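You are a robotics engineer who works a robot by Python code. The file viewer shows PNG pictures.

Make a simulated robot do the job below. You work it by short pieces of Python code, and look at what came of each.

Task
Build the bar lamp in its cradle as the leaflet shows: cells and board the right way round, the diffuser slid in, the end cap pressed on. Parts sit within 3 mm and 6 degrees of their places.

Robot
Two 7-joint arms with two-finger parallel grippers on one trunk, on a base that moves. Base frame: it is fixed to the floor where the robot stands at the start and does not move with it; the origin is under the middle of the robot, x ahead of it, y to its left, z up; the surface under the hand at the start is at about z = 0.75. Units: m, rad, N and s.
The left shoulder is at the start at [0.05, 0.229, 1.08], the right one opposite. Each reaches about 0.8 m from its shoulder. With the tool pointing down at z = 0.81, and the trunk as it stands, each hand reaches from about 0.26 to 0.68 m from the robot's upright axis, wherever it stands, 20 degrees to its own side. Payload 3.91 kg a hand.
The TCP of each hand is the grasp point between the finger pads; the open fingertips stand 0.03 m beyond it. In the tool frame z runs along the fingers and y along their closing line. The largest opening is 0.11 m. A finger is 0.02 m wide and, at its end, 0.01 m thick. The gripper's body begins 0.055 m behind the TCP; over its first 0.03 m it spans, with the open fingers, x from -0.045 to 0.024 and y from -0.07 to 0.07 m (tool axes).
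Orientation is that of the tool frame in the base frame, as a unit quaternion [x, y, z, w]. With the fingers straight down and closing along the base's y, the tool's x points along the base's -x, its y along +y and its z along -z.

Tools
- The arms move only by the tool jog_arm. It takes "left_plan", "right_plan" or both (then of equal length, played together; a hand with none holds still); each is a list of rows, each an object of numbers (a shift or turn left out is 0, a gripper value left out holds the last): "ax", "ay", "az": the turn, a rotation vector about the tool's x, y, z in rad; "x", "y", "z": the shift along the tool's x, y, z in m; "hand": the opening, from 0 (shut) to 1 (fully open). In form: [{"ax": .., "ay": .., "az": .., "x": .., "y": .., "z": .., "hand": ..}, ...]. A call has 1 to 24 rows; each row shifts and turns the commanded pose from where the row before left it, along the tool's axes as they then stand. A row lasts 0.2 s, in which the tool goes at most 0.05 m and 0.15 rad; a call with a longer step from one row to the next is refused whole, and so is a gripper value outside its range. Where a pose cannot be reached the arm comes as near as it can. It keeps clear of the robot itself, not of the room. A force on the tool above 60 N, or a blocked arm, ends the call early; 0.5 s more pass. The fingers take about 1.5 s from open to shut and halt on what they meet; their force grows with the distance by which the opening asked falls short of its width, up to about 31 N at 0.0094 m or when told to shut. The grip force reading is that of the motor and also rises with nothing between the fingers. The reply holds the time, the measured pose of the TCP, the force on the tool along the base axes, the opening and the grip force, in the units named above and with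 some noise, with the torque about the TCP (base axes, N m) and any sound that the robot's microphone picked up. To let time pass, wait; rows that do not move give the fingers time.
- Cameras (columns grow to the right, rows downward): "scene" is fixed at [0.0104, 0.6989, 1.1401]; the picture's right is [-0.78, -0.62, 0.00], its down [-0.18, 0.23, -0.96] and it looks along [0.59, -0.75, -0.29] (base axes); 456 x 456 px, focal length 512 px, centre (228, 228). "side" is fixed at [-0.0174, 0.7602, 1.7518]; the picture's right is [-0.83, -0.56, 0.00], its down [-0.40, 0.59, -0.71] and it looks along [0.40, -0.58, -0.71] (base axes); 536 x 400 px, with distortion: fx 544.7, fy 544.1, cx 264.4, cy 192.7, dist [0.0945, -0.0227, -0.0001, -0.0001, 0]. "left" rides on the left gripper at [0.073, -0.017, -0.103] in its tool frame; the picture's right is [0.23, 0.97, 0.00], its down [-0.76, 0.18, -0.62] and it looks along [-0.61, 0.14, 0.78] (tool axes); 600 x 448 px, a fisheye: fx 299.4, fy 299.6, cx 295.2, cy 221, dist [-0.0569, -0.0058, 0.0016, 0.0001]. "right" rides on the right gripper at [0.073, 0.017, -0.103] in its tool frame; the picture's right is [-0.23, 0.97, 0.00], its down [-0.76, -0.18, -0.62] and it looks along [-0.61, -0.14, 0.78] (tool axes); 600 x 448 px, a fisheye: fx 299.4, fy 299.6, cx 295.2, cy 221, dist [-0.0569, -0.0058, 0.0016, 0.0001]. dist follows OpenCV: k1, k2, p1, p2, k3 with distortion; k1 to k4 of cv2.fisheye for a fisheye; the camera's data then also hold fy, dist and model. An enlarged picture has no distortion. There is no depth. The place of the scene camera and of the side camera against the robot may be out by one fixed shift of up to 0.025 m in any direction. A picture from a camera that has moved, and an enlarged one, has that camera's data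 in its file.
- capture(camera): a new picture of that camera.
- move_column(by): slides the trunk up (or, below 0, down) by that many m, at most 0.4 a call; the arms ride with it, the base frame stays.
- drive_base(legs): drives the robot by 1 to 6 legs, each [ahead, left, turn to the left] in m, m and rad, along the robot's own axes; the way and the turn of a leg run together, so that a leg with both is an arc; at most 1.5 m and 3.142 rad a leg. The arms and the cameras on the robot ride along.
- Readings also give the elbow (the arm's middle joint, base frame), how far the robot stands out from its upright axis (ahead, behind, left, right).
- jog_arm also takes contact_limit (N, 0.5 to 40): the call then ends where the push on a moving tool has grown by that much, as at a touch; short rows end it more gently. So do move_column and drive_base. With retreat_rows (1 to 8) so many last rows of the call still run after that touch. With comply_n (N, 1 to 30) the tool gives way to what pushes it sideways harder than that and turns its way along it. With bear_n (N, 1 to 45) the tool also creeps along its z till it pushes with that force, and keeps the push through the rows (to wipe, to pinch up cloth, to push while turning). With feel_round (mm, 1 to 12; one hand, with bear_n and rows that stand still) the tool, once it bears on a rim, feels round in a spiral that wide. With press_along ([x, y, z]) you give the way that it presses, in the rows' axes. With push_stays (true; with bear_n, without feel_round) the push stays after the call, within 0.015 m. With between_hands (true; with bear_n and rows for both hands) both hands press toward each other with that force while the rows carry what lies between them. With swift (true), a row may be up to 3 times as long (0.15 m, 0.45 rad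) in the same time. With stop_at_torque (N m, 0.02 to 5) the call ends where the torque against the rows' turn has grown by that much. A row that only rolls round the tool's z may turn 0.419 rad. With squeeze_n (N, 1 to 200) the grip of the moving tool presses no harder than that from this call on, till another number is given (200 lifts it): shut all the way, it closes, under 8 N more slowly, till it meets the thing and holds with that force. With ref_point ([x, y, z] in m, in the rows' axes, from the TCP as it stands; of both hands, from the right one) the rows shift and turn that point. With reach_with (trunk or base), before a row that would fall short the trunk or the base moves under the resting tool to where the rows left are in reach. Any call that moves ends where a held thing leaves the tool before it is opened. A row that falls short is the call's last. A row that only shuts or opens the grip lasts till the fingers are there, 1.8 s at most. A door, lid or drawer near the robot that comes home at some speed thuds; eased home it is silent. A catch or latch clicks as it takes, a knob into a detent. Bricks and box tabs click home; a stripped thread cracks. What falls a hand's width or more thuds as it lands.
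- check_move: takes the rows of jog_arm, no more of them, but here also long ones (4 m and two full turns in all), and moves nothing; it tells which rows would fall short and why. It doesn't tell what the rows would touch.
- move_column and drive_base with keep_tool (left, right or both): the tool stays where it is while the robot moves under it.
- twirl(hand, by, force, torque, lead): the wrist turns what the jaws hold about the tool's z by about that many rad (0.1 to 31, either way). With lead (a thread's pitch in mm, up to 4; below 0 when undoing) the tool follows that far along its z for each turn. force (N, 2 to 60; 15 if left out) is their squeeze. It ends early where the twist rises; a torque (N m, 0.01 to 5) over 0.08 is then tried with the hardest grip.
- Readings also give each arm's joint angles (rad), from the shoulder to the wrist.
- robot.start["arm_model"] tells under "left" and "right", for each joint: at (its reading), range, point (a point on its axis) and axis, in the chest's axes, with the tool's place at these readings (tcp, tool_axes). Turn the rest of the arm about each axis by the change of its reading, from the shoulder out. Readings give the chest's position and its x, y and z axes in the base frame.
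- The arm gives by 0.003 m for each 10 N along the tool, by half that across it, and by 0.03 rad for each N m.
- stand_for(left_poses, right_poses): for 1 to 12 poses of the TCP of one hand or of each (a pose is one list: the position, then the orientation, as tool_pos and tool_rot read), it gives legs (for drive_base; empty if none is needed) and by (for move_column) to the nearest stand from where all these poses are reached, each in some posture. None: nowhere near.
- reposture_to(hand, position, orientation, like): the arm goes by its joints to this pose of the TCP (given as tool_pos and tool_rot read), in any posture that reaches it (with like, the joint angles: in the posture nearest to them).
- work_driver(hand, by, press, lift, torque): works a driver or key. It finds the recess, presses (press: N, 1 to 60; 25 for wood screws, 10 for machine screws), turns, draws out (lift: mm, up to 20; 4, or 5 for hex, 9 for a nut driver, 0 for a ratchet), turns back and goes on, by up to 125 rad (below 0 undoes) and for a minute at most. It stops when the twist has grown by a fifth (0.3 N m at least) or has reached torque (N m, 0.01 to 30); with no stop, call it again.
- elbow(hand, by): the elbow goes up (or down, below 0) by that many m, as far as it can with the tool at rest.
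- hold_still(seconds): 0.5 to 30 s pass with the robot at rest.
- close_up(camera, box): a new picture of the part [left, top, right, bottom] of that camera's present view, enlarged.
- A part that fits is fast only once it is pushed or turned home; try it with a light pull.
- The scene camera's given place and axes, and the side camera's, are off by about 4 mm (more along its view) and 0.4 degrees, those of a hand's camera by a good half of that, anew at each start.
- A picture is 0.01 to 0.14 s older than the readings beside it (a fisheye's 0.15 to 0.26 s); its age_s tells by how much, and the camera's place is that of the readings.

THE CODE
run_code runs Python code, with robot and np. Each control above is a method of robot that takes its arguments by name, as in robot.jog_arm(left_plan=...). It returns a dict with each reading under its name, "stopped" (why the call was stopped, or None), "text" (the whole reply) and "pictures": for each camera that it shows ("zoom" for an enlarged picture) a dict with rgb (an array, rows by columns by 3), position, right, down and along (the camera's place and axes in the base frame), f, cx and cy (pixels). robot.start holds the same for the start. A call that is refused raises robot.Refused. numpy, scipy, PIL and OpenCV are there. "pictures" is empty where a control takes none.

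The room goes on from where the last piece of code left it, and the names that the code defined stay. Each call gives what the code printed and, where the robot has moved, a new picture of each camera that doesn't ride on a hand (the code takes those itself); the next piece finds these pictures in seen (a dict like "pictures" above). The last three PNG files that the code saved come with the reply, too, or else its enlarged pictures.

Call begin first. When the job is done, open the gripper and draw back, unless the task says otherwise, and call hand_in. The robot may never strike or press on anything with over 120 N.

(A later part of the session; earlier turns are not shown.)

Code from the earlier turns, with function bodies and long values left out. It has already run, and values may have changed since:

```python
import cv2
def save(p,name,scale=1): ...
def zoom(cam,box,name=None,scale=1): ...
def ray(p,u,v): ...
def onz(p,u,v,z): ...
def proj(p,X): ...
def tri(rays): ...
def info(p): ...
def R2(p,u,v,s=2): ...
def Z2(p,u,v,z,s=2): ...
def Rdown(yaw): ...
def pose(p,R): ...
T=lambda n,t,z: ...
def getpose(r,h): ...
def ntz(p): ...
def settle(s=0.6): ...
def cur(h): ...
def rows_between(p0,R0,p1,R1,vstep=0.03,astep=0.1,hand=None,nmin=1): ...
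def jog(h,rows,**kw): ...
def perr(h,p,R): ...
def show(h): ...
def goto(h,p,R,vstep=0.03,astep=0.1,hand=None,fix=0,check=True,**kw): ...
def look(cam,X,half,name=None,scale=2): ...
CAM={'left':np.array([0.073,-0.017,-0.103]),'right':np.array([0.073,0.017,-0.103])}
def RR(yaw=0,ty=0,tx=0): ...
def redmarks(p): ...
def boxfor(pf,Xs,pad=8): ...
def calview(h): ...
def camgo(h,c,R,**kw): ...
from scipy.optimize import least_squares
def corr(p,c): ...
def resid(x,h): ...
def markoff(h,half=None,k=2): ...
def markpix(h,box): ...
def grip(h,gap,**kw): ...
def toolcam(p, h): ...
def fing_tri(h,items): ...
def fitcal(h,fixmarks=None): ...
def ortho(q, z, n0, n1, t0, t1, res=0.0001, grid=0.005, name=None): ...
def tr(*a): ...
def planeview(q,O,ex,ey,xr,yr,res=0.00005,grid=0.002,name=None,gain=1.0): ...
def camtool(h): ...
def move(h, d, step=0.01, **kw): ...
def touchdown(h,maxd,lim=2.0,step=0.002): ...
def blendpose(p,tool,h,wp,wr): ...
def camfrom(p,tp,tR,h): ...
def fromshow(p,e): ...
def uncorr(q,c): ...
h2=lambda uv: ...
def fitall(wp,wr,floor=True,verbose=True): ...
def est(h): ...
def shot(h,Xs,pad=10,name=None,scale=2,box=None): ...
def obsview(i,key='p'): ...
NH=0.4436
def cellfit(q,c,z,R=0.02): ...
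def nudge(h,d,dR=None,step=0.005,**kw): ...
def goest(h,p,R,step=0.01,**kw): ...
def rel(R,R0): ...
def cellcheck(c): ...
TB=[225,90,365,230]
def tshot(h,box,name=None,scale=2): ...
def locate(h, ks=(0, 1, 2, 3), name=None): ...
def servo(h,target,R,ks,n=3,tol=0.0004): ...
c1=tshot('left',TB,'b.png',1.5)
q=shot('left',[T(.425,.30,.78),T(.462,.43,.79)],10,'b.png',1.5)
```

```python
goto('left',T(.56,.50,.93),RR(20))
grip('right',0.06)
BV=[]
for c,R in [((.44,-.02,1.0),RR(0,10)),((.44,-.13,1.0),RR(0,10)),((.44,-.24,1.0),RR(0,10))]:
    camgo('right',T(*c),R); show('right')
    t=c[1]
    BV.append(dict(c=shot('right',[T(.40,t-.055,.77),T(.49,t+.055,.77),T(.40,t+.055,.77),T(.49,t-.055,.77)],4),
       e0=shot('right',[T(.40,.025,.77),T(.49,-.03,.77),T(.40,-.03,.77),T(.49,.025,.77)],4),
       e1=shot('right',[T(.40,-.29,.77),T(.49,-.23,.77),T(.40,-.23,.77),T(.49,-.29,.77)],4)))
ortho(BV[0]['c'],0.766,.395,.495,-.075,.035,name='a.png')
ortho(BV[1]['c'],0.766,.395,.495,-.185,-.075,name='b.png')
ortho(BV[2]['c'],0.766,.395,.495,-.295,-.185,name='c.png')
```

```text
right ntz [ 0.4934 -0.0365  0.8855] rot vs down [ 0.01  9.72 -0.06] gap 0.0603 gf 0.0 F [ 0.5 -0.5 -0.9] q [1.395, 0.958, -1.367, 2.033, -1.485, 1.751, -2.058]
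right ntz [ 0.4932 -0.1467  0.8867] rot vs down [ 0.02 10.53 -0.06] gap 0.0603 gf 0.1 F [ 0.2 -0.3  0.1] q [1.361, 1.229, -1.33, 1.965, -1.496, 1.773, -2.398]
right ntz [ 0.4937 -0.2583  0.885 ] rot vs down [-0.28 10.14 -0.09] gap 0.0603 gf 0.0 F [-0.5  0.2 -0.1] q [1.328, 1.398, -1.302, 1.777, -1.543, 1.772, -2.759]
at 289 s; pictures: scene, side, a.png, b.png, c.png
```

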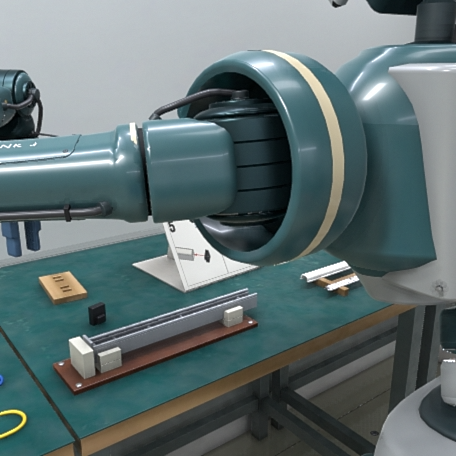

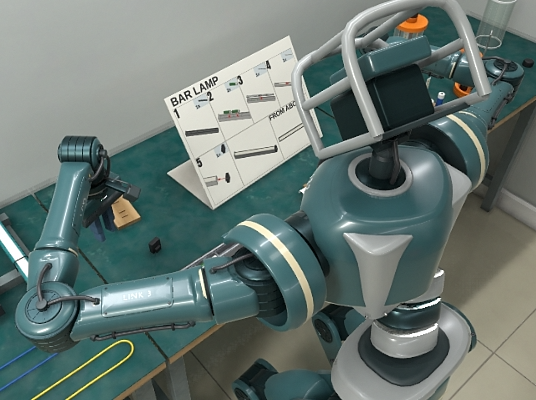

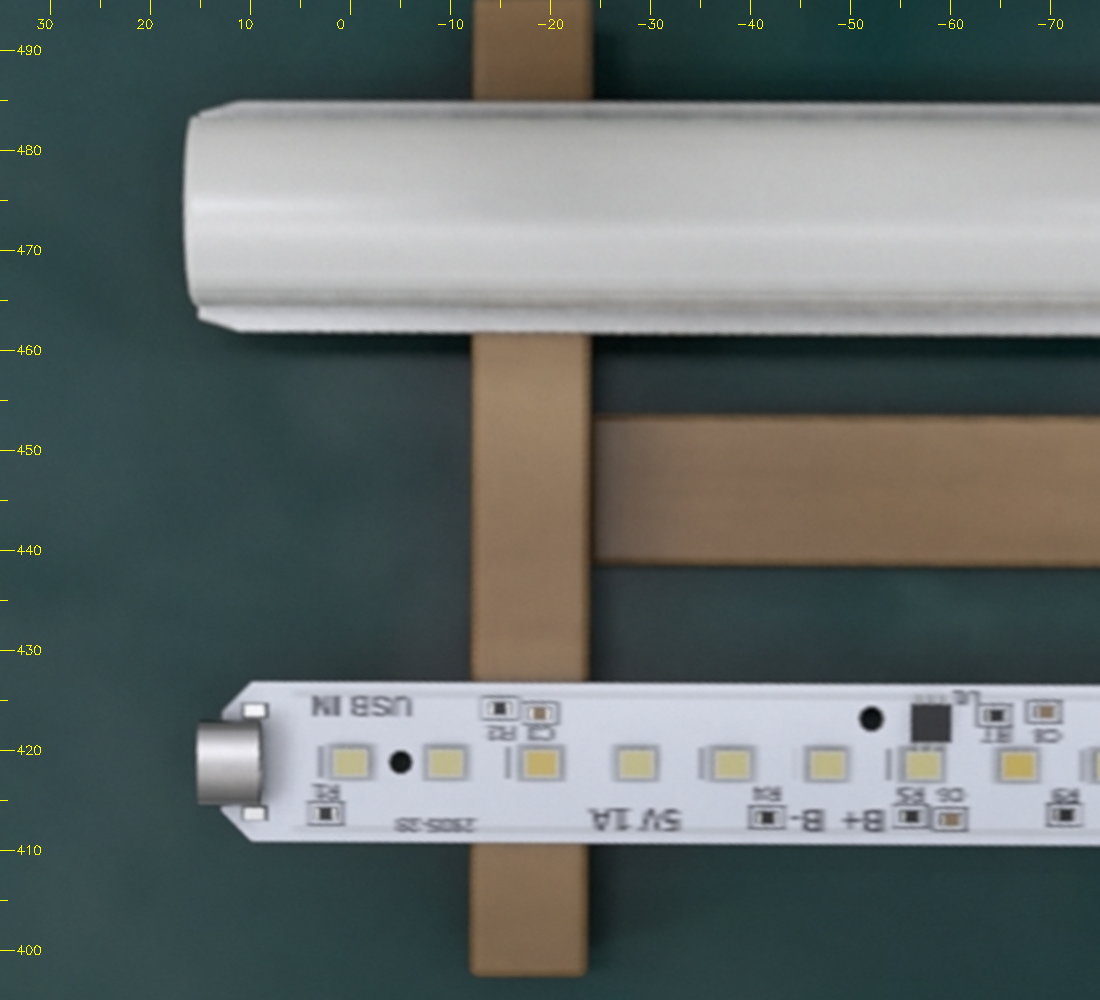

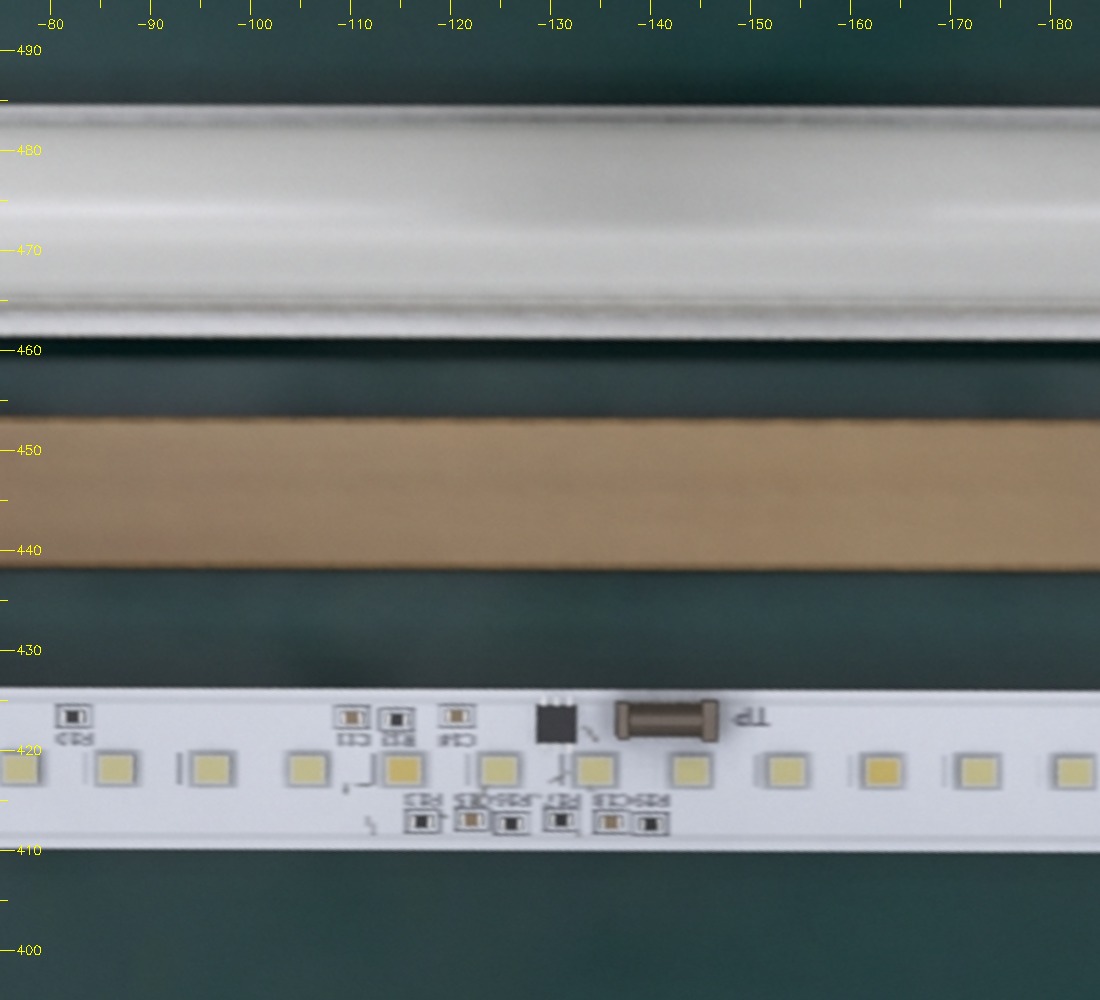

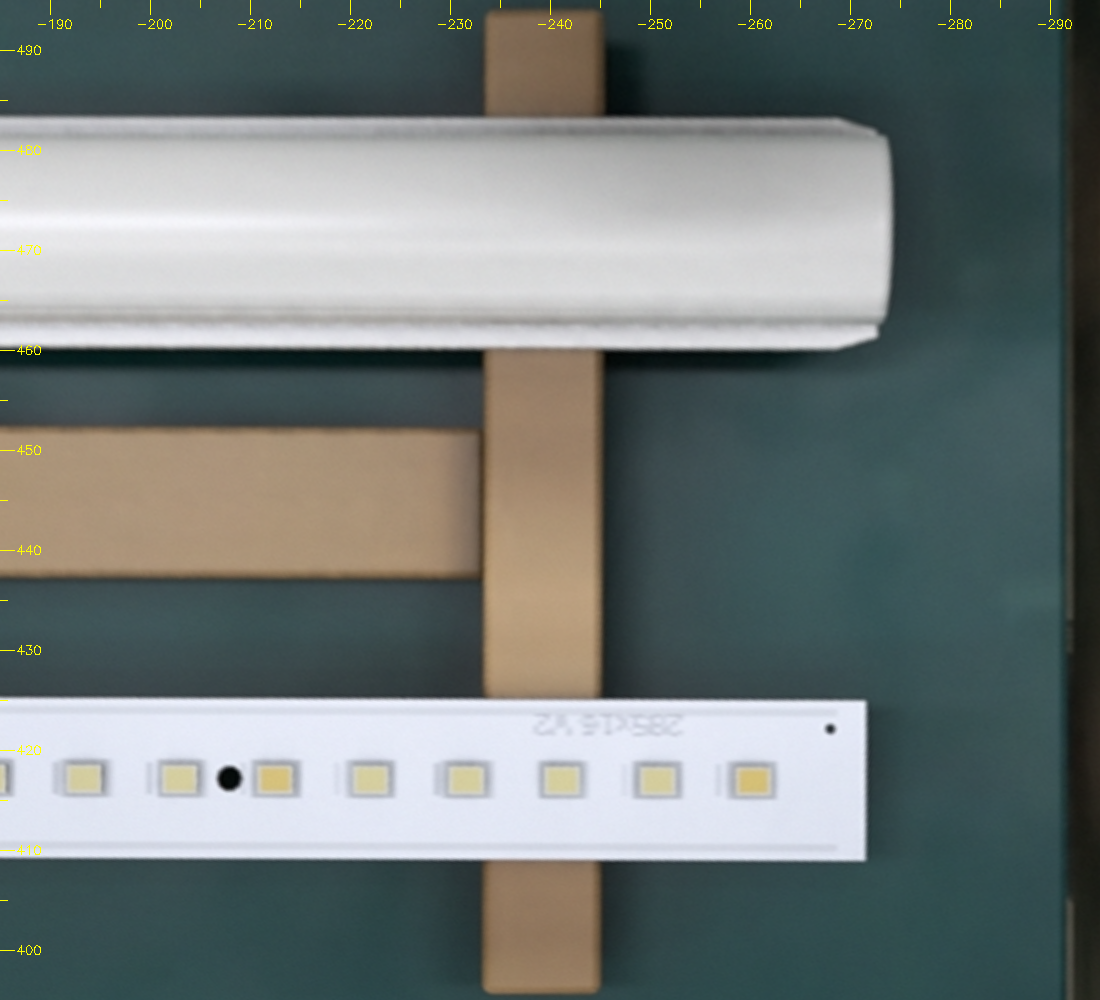

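```python
def darkspot(q,X,r=0.0022):
    res=0.00005; c=ntz(X)
    im=ortho(q,c[2],c[0]-.009,c[0]+.009,c[1]-.009,c[1]+.009,res,grid=0).astype(np.float32).mean(2)
    yy,xx=np.mgrid[-40:41,-40:41]; tpl=(np.hypot(xx,yy)>24).astype(np.float32)
    m=cv2.matchTemplate(im,tpl,cv2.TM_CCOEFF_NORMED); _,mx,_,(x,y)=cv2.minMaxLoc(m)
    P=T(c[0]+.009-(y+40)*res,c[1]+.009-(x+40)*res,c[2]); d=P-q['position']
    return (q['position'],d/np.linalg.norm(d)),mx,ntz(P)
for key,X in (('e0',T(.4188,-.005,.766)),):
    rs=[darkspot(b[key],X) for b in BV]; print([(round(r[1],2),r[2]) for r in rs]); X,e=tri([r[0] for r in rs]); print(ntz(X),e)
save(np.hstack([ortho(b['e1'],0.766,.395,.495,-.285,-.235,res=0.00012) for b in BV]),'a.png')
save(np.hstack([ortho(b['e0'],0.766,.395,.495,-.025,.025,res=0.00012) for b in BV]),'b.png')
```

```text
[(0.95, array([ 0.4189, -0.005 ,  0.766 ])), (0.95, array([ 0.4185, -0.0057,  0.766 ])), (0.91, array([ 0.4179, -0.0085,  0.766 ]))]
[ 0.4181 -0.0045  0.7626] [0.0005547660506384715, 0.0006039697711648298, 0.0006749217731297693]
at 289 s; pictures: a.png, b.png
```

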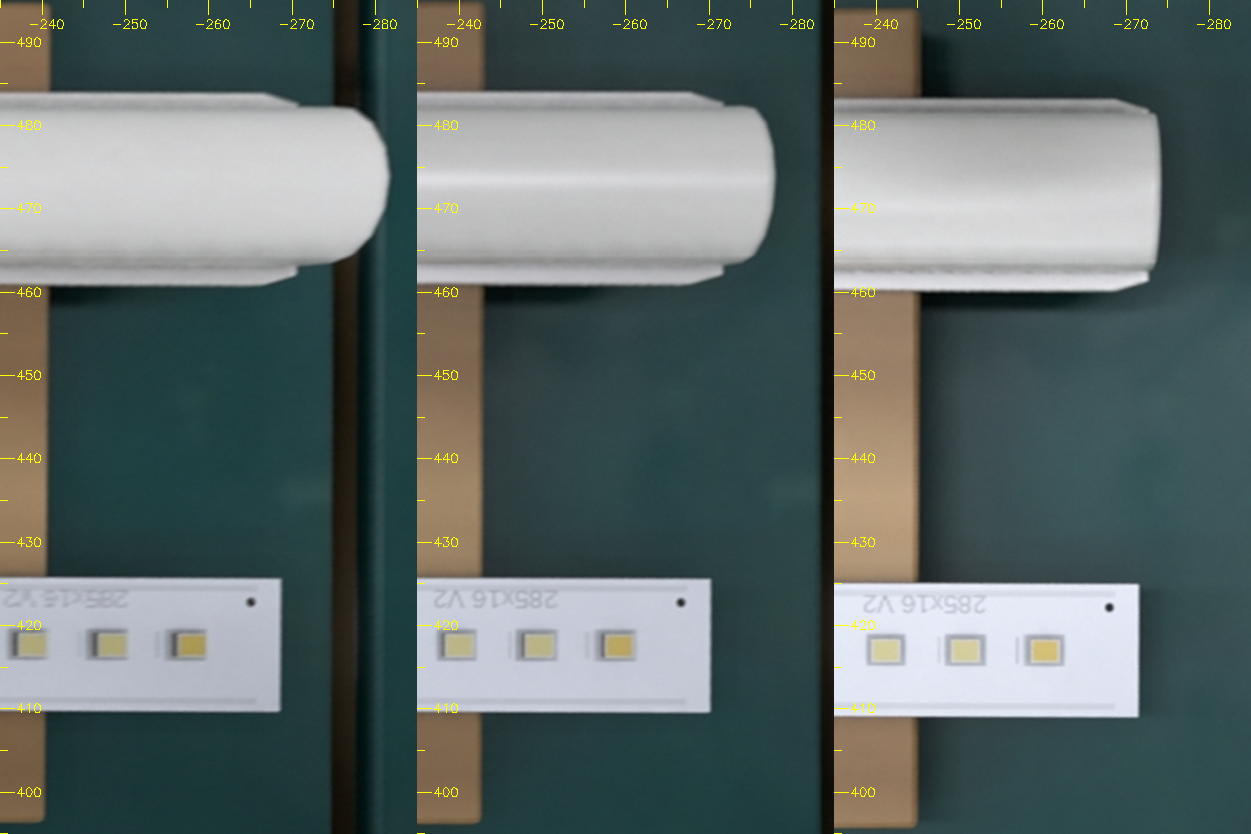

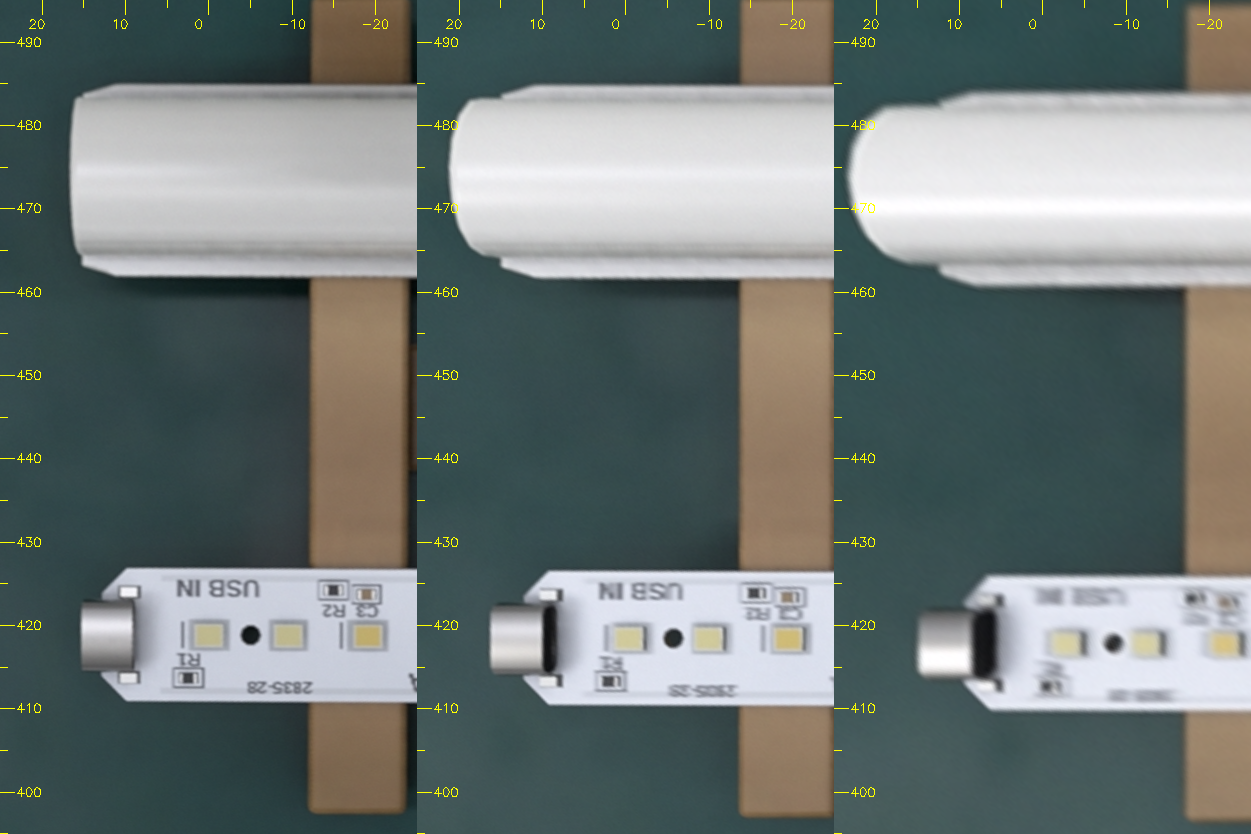

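```python
goto('right',T(.44,-.126,.90),RR(-90))
goto('right',T(.43,-.126,.90),RR(-180))
goto('right',T(.418,-.126,.90),RR(-270)); show('right')
grip('right',0.026)
# height reference: touch the rack's cross bar between board and diffuser
goto('right',T(.418,-.126,.83),RR(89.65)); show('right')
q=shot('right',[T(.40,-.21,.764),T(.436,-.11,.764),T(.436,-.21,.764),T(.40,-.11,.764)],4,'b.png',1.5)
print(ntz(q['tool'][0]))
ortho(q,0.7636,.39,.445,-.22,-.10,name='a.png')
```

```text
right ntz [ 0.4187 -0.1254  0.8992] rot vs down [ 0.07  0.09 89.91] gap 0.0603 gf 0.1 F [-0.1 -0.4 -0.2] q [1.19, 1.459, -1.129, 2.386, -1.552, 1.646, 2.491]
right ntz [ 0.4174 -0.1295  0.8324] rot vs down [ 0.07  0.09 89.91] gap 0.0263 gf 0.0 F [ 0.4  0.  -1.2] q [1.086, 1.459, -1.311, 2.363, -1.766, 1.454, 2.482]
[ 0.417  -0.1287  0.8311]
at 305 s; pictures: scene, side, b.png, a.png
```

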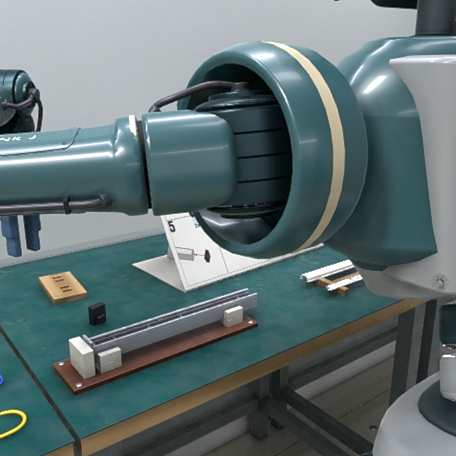

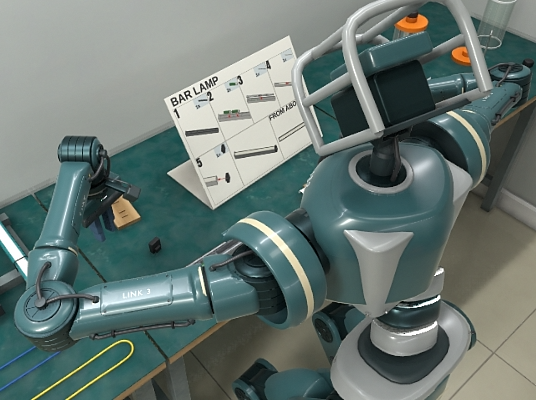

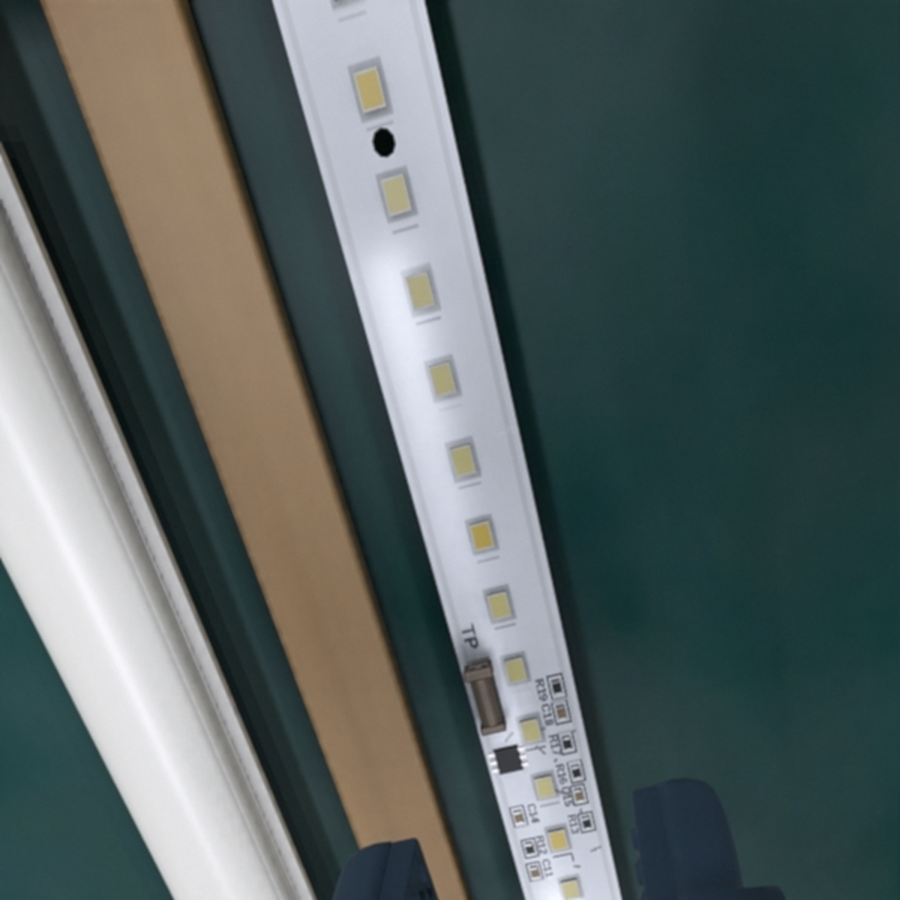

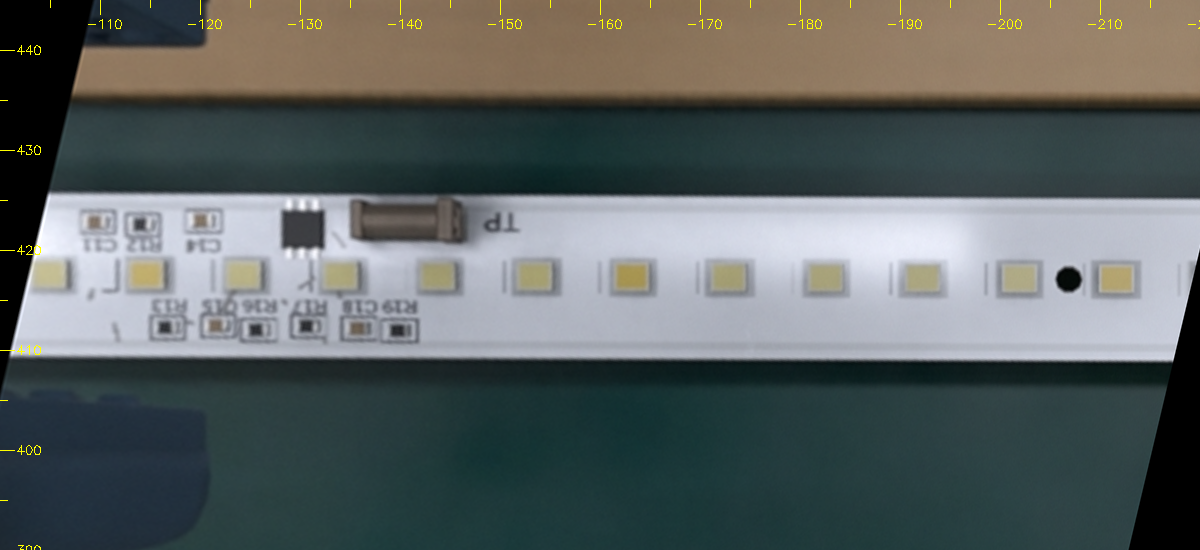

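```python
def leds(q):
    a=q['rgb'].astype(float); y=((a[...,0]+a[...,1])/2-a[...,2])/(a.mean(2)+10)
    m=((y>0.13)&(a[...,1]>0.8*a[...,0])&(a.mean(2)>90)).astype(np.uint8); m=cv2.morphologyEx(m,cv2.MORPH_OPEN,np.ones((3,3)))
    n,lab,st,cen=cv2.connectedComponentsWithStats(m); H,W=m.shape
    return [(cen[i][0],cen[i][1],st[i,4]) for i in range(1,n) if st[i,4]>40 and st[i,4]<3000 and st[i,0]>1 and st[i,1]>1 and st[i,0]+st[i,2]<W-1 and st[i,1]+st[i,3]<H-1]
PITCH=0.00963
def boardtool(zguess,box=[235,0,365,165],name=None):
    p=zoom('right',box,name,1.5); q=toolcam(p,'right'); L=[]
    for u,v,a in leds(q):
        X=onz(q,u,v,zguess); px=q['f']/np.dot(X-q['position'],q['along'])
        if abs(X[1])<0.005: L.append((X,u,v,a/px**2*1e6))
    med=np.median([l[3] for l in L]); L=[l for l in L if 0.7*med<l[3]<1.4*med]
    L.sort(key=lambda l:l[0][0]); xs=np.array([l[0][0] for l in L]); pit=np.median(np.diff(xs)); ks=np.round((xs-xs[0])/pit)
    uv=np.array([[l[1],l[2]] for l in L])
    def pts(x): 
        d=np.array([1,x[3],x[4]]); d/=np.linalg.norm(d); return x[:3]+ks[:,None]*PITCH*d
    s=least_squares(lambda x:(proj(q,pts(x))-uv).ravel(),np.r_[xs[0],0,zguess,0,0],x_scale=1e-3)
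    x=s.x; o=x[:3]-x[0]*np.array([1,x[3],x[4]])
    print('n',len(L),'first LED x',round(x[0]*1e3,2),'y0',round(o[1]*1e3,2),'z0',round(o[2]*1e3,2),'yaw',round(np.degrees(x[3]),2),'pitch',round(np.degrees(x[4]),2),'rms px',np.sqrt(np.mean(s.fun**2)).round(2))
    return o,x,q
o,x,qq=boardtool(0.067)
nudge('right',(0.0006,0.0015,-0.025),step=0.01)
o,x,qq=boardtool(0.042,name='a.png'); print(ntz(est('right')[0]))
```

```text
n 10 first LED x -3.93 y0 -0.44 z0 66.28 yaw 0.13 pitch 0.0 rms px 0.04
n 9 first LED x 7.6 y0 0.53 z0 40.93 yaw -0.37 pitch 0.17 rms px 0.04
[ 0.4184 -0.1274  0.8064]
at 306 s; pictures: scene, side, a.png
```

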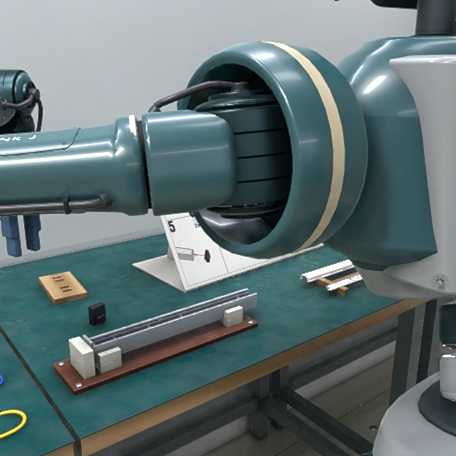

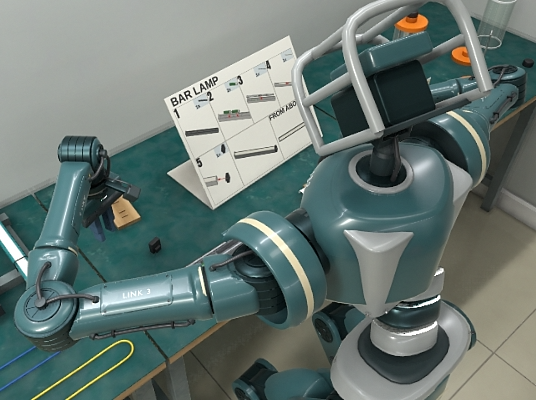

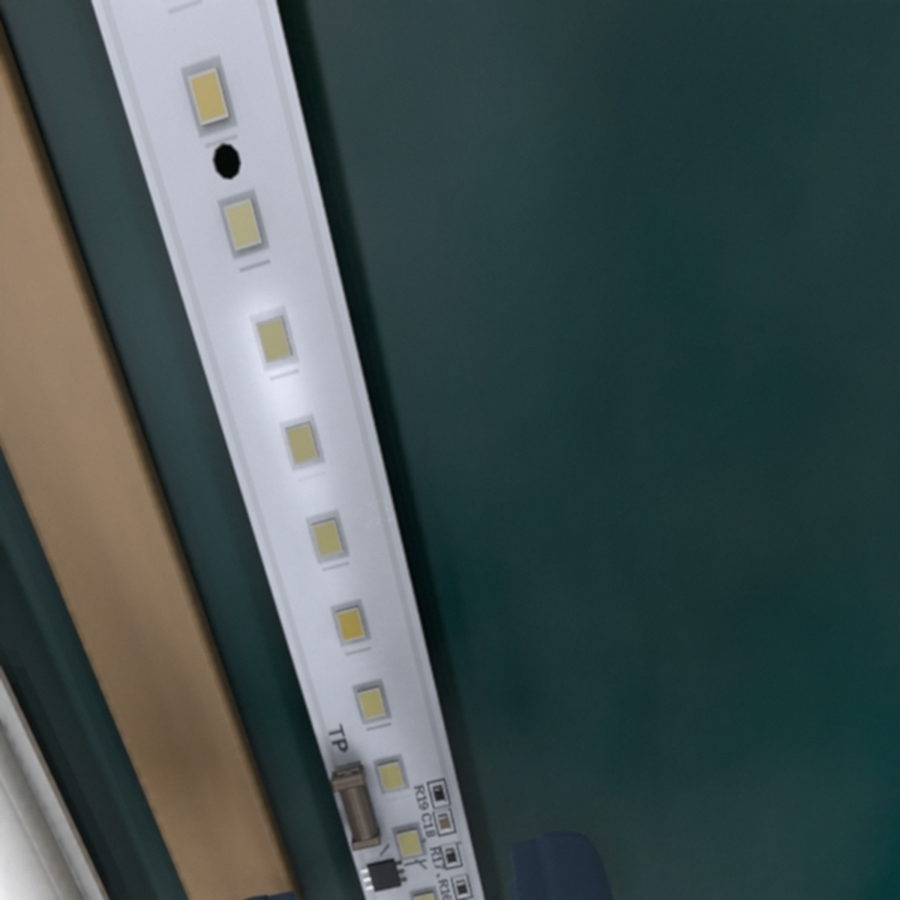

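```python
def tmove(h,d,w=(0,0,0),n=None,wait=0.7,**kw):
    d=np.array(d,float)*1e-3; w=np.radians(w); n=n or int(max(1,np.ceil(np.linalg.norm(d)/0.004)))
    rows=[dict(x=d[0]/n,y=d[1]/n,z=d[2]/n,ax=w[0]/n,ay=w[1]/n,az=w[2]/n) for i in range(n)]
    r=jog(h,[{k:float(v) for k,v in row.items()} for row in rows],**kw); settle(wait); return r
tmove('right',(0,0.5,12),(0,-0.1,-0.2),contact_limit=3)
o,x,qq=boardtool(0.029)
tmove('right',(0,o[1]*1e3,o[2]*1e3-25.8),contact_limit=3)
o,x,qq=boardtool(0.026); print(ntz(est('right')[0]))
tshot('right',[240,90,380,230],'a.png',1.5)
```

```text
n 9 first LED x 9.19 y0 -0.82 z0 28.96 yaw 0.1 pitch 0.21 rms px 0.04
n 8 first LED x 18.72 y0 0.16 z0 25.51 yaw 0.11 pitch 0.13 rms px 0.04
[ 0.4177 -0.1256  0.7898]
at 310 s; pictures: scene, side, a.png
```

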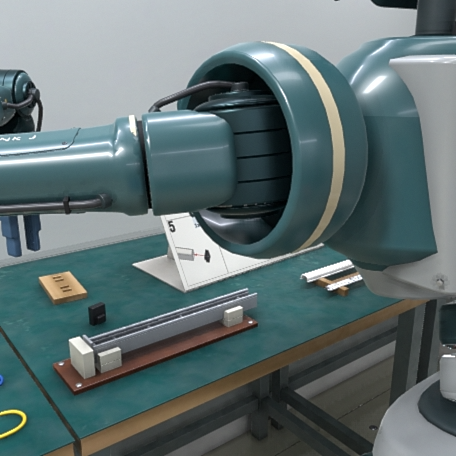

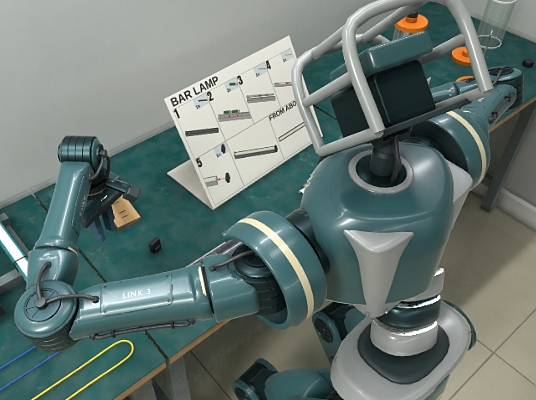

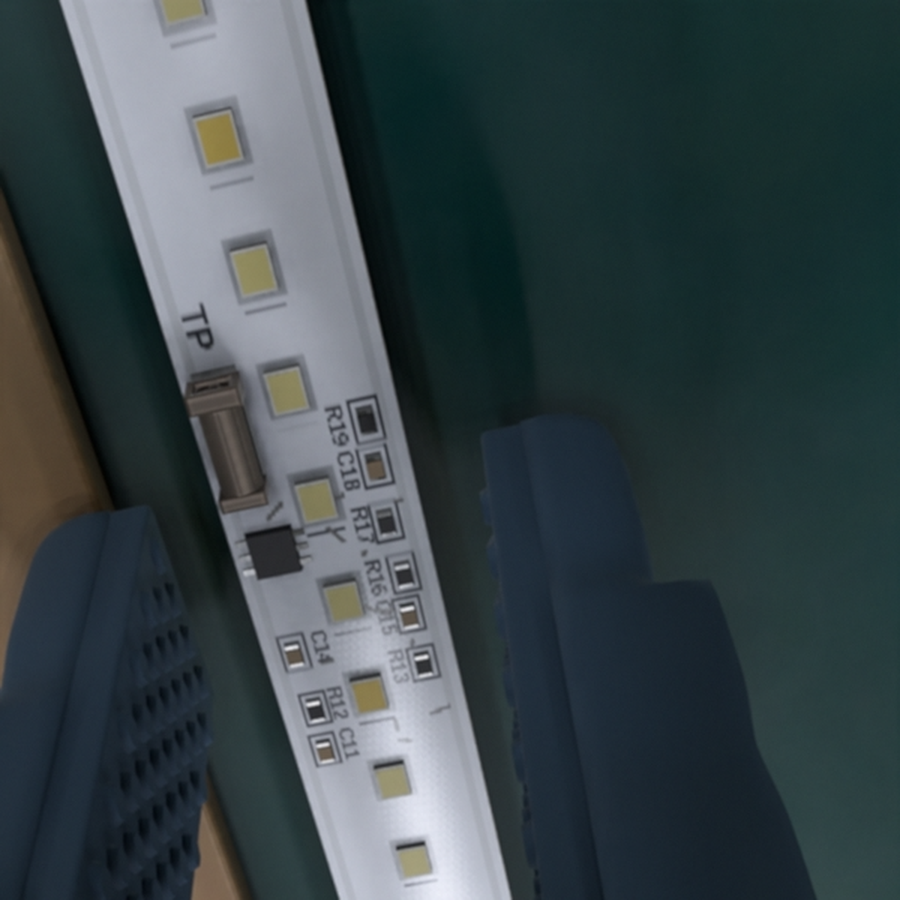

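```python
grip('right',0,squeeze_n=12); settle(); settle(); show('right')
o,x,qq=boardtool(0.026)
tmove('right',(0,0,-8),n=4); show('right')
o,x,qq=boardtool(0.026)
tmove('right',(0,0,-30),n=4); settle(1.5); show('right')
o,x,qq=boardtool(0.026,name='b.png')
tshot('right',[240,90,380,230],'a.png',1.5)
```

```text
right ntz [ 0.4185 -0.1256  0.7907] rot vs down [ 0.14  0.18 89.84] gap 0.0152 gf 11.5 F [ 0.5 -0.2 -0.6] q [0.997, 1.415, -1.368, 2.321, -1.887, 1.368, 2.505]
n 8 first LED x 18.8 y0 -0.04 z0 25.51 yaw 0.06 pitch 0.16 rms px 0.04
right ntz [ 0.4179 -0.1241  0.7978] rot vs down [ 0.14  0.18 89.84] gap 0.0152 gf 11.1 F [-0.2 -0.1  0. ] q [1.011, 1.421, -1.354, 2.33, -1.866, 1.386, 2.503]
n 8 first LED x 18.8 y0 -0.05 z0 25.55 yaw 0.07 pitch 0.11 rms px 0.05
right ntz [ 0.4188 -0.1247  0.8283] rot vs down [ 0.14  0.18 89.84] gap 0.0152 gf 11.2 F [-0.2  0.3 -0.5] q [1.061, 1.443, -1.295, 2.361, -1.778, 1.456, 2.496]
n 8 first LED x 18.8 y0 -0.05 z0 25.56 yaw 0.06 pitch 0.1 rms px 0.05
at 317 s; pictures: scene, side, b.png, a.png
```

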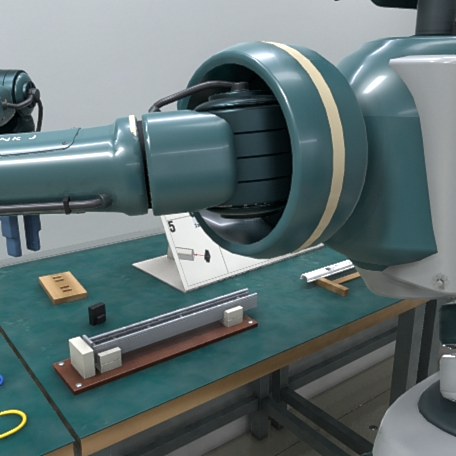

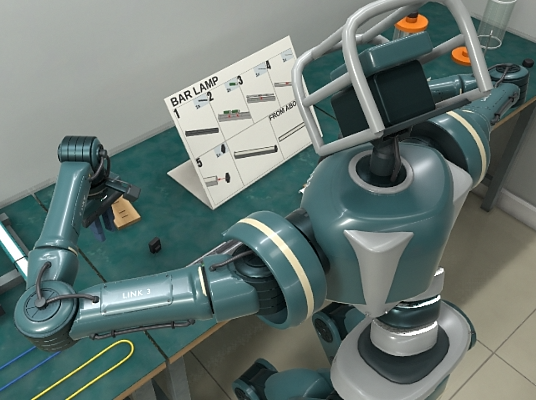

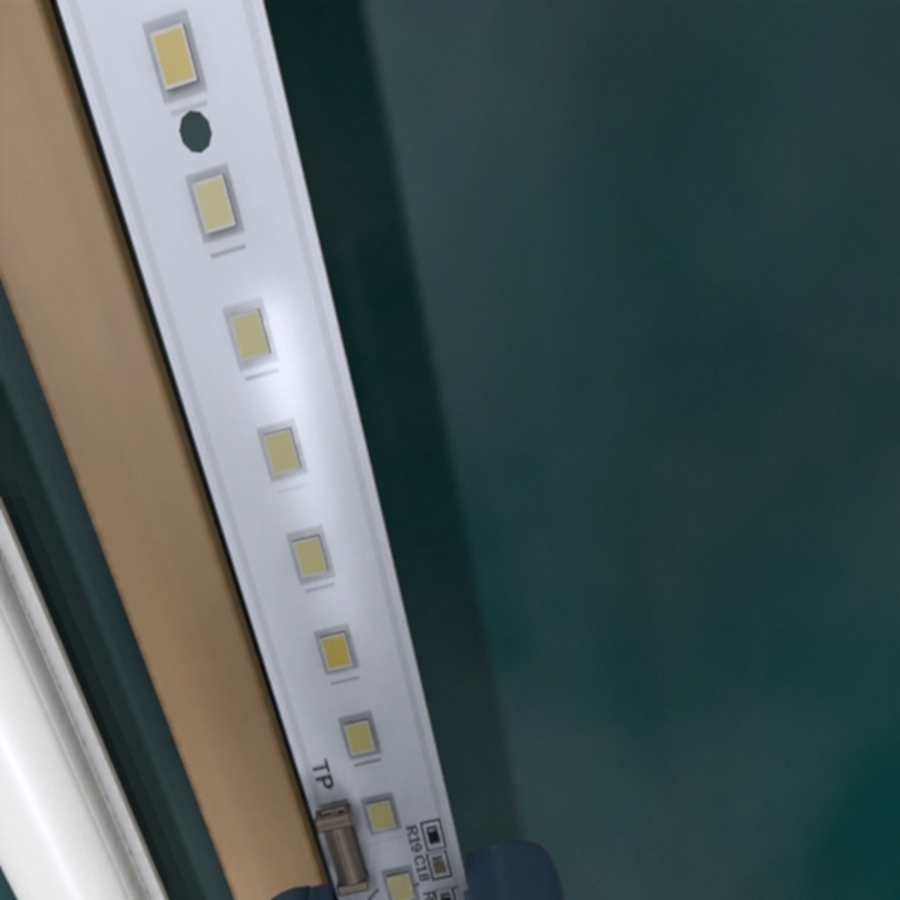

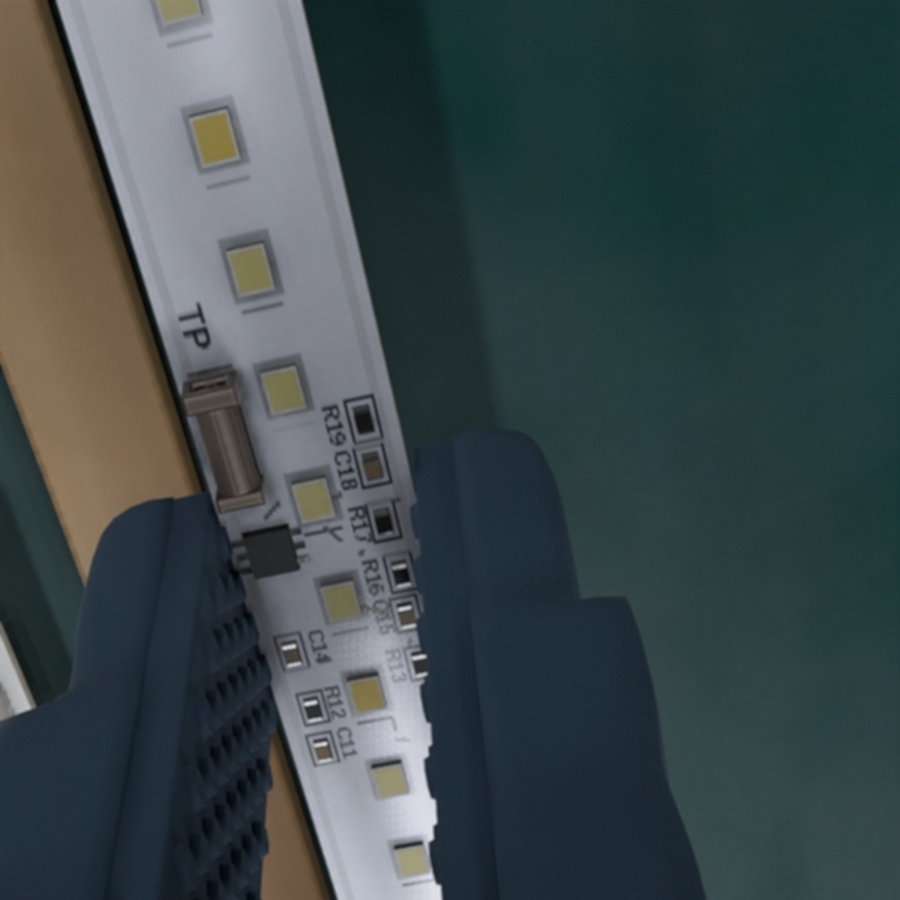

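```python
goto('left',T(.52,.56,.95),RR(90,15))
goto('right',T(.418,-.125,.875),RR(90),vstep=0.012)
goto('right',T(.418,-.11,.875),RR(180),astep=0.07)
goto('right',T(.418,-.08,.875),RR(270),astep=0.07); show('right')
o,x,qq=boardtool(0.026)
goto('right',T(NH,.3116,.875),RR(270),vstep=0.018); show('right')
o,x,qq=boardtool(0.026,name='a.png')
```

```text
right ntz [ 0.4167 -0.079   0.8734] rot vs down [  0.09  -0.07 -90.  ] gap 0.0152 gf 11.7 F [-1.4  1.4  0.1] q [1.286, 1.309, -1.344, 2.431, -1.655, 1.595, -0.457]
n 8 first LED x 18.81 y0 -0.04 z0 25.47 yaw 0.03 pitch 0.19 rms px 0.05
right ntz [0.442  0.3116 0.8758] rot vs down [  0.09  -0.07 -90.09] gap 0.0152 gf 11.5 F [ 0.4  0.  -0.6] q [1.431, -0.126, -1.489, 1.621, -1.705, 1.679, 0.166]
n 8 first LED x 18.81 y0 -0.05 z0 25.48 yaw 0.02 pitch 0.22 rms px 0.03
at 340 s; pictures: scene, side, a.png
```

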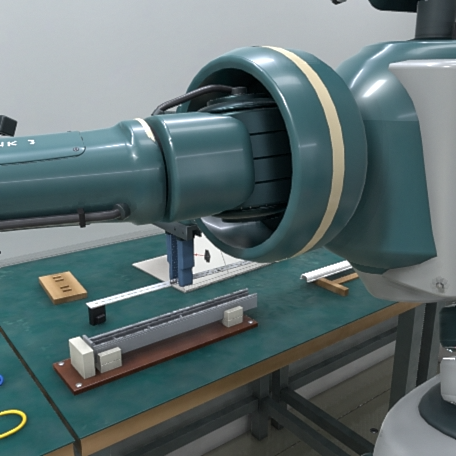

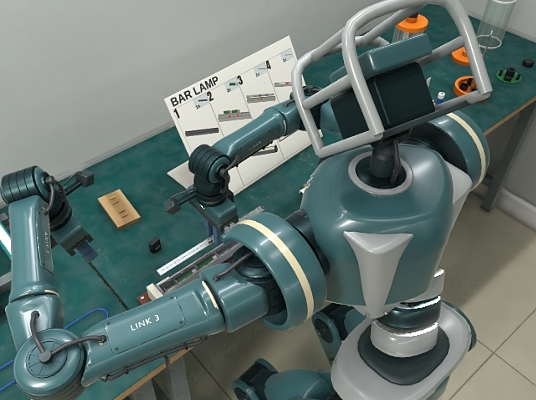

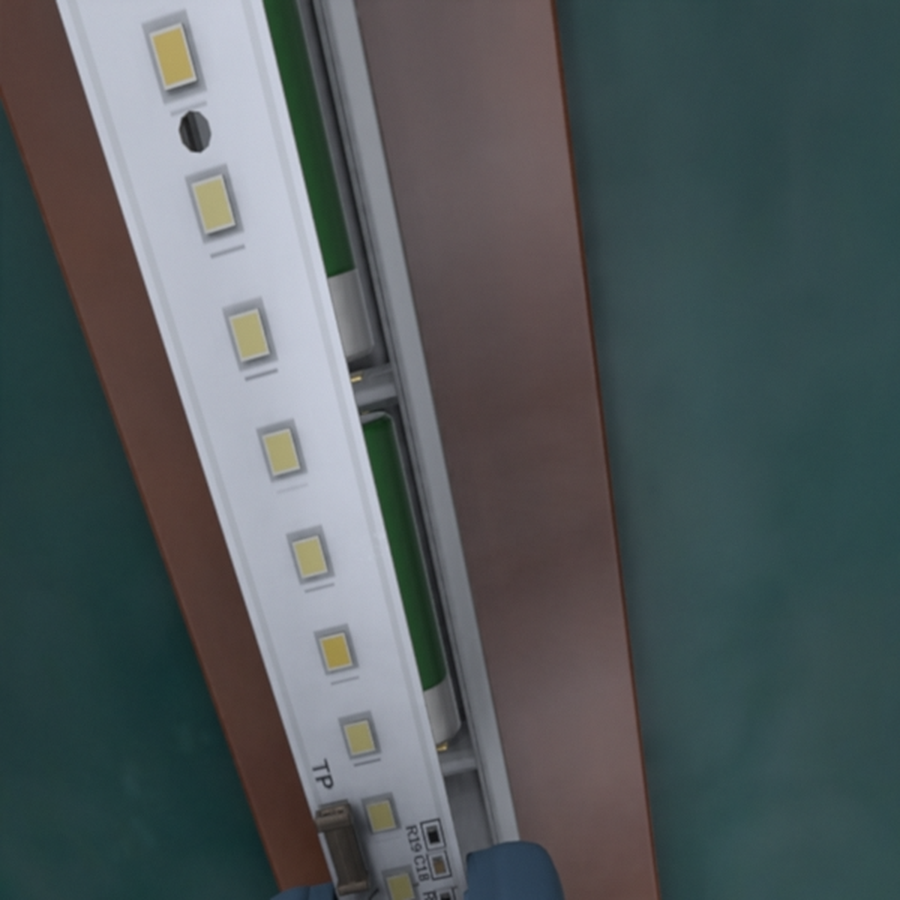

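```python
goest('right',T(NH,.3110,.836),RR(270),step=0.006); show('right')
def toolortho(q,z,xr,yr,res=0.00005):
    xs=np.arange(xr[0],xr[1],res*4); ys=np.arange(yr[0],yr[1],res)
    YY,XX=np.meshgrid(ys,xs); X=np.stack([XX,YY,np.full_like(XX,z)],-1)
    uv=proj(q,X.reshape(-1,3)).reshape(len(xs),len(ys),2).astype(np.float32)
    return cv2.remap(q['rgb'],uv[...,0],uv[...,1],cv2.INTER_LINEAR),xs,ys
def subedge(prof,ys,lo,hi,sign):
    g=np.gradient(cv2.GaussianBlur(prof.astype(np.float32)[None],(0,0),2)[0])*sign
    idx=np.where((ys>lo)&(ys<hi))[0]; i=idx[np.argmax(g[idx])]
    w=np.clip(g[i-6:i+7]-0.3*g[i],0,None); return (w*ys[i-6:i+7]).sum()/w.sum()
WH=0.0271
def housingtool(zguess,xr=(0.016,0.088),box=[235,0,365,165],name=None,h='right',yc=0):
    p=zoom(h,box); q=toolcam(p,h)
    im,xs,ys=toolortho(q,zguess,xr,(-0.022,0.022)); a=im.astype(float); f=a[...,2]-a[...,0]
    E=[]
    for i in range(0,len(xs)-9,10):
        pr=f[i:i+10].mean(0); E.append((xs[i:i+10].mean(),subedge(pr,ys,yc-.017,yc-.0115,1),subedge(pr,ys,yc+.0115,yc+.017,-1)))
    E=np.array(E); 
    from scipy.stats import theilslopes
    l1=theilslopes(E[:,1],E[:,0])[:2]; l2=theilslopes(E[:,2],E[:,0])[:2]
    xm=E[:,0].mean(); w=np.polyval(l2,xm)-np.polyval(l1,xm); cz=q['position'][2]; cy=q['position'][1]
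    s=WH/w; z=cz+(zguess-cz)*s
    y0=cy+((l1[1]+l2[1])/2-cy)*s; yaw=np.degrees((l1[0]+l2[0])/2)
    print('housing y0',round(y0*1e3,2),'yaw',round(yaw,2),'(',np.degrees([l1[0],l2[0]]).round(2),') w',round(w*1e3,2),'z',round(z*1e3,2),'res',[round(np.std(E[:,k]-np.polyval(l,E[:,0]))*1e3,2) for k,l in((1,l1),(2,l2))])
    if name: save(p,name,1.5)
    return y0,yaw,z
housingtool(0.0417,name='a.png')
R=RR(90,15); c=T(.4436,.462,1.03)
goto('left',c-R.apply(CAM['left'])+T(0,.02,0),R); goto('left',c-R.apply(CAM['left']),R); show('left')
q=shot('left',[T(.425,.43,.80),T(.462,.475,.80),T(.425,.475,.80),T(.462,.43,.80)],6,'b.png',1.5)
print(ntz(q['position']))
```

```text
right ntz [0.4449 0.3114 0.8375] rot vs down [  0.09  -0.07 -90.09] gap 0.0152 gf 11.2 F [-0.3  0.3  0.2] q [1.374, -0.12, -1.56, 1.6, -1.766, 1.613, 0.147]
housing y0 -1.58 yaw -0.12 ( [-0.09 -0.14] ) w 27.05 z 41.97 res [np.float64(0.01), np.float64(0.28)]
left ntz [0.428  0.5055 0.9113] rot vs down [-0.14 14.89 89.85] gap 0.0199 gf 0.0 F [-0.3  0.   0. ] q [1.255, 1.607, -1.197, 2.267, -1.319, 1.445, -0.922]
[0.4462 0.4611 1.0309]
at 346 s; pictures: scene, side, a.png, b.png
```

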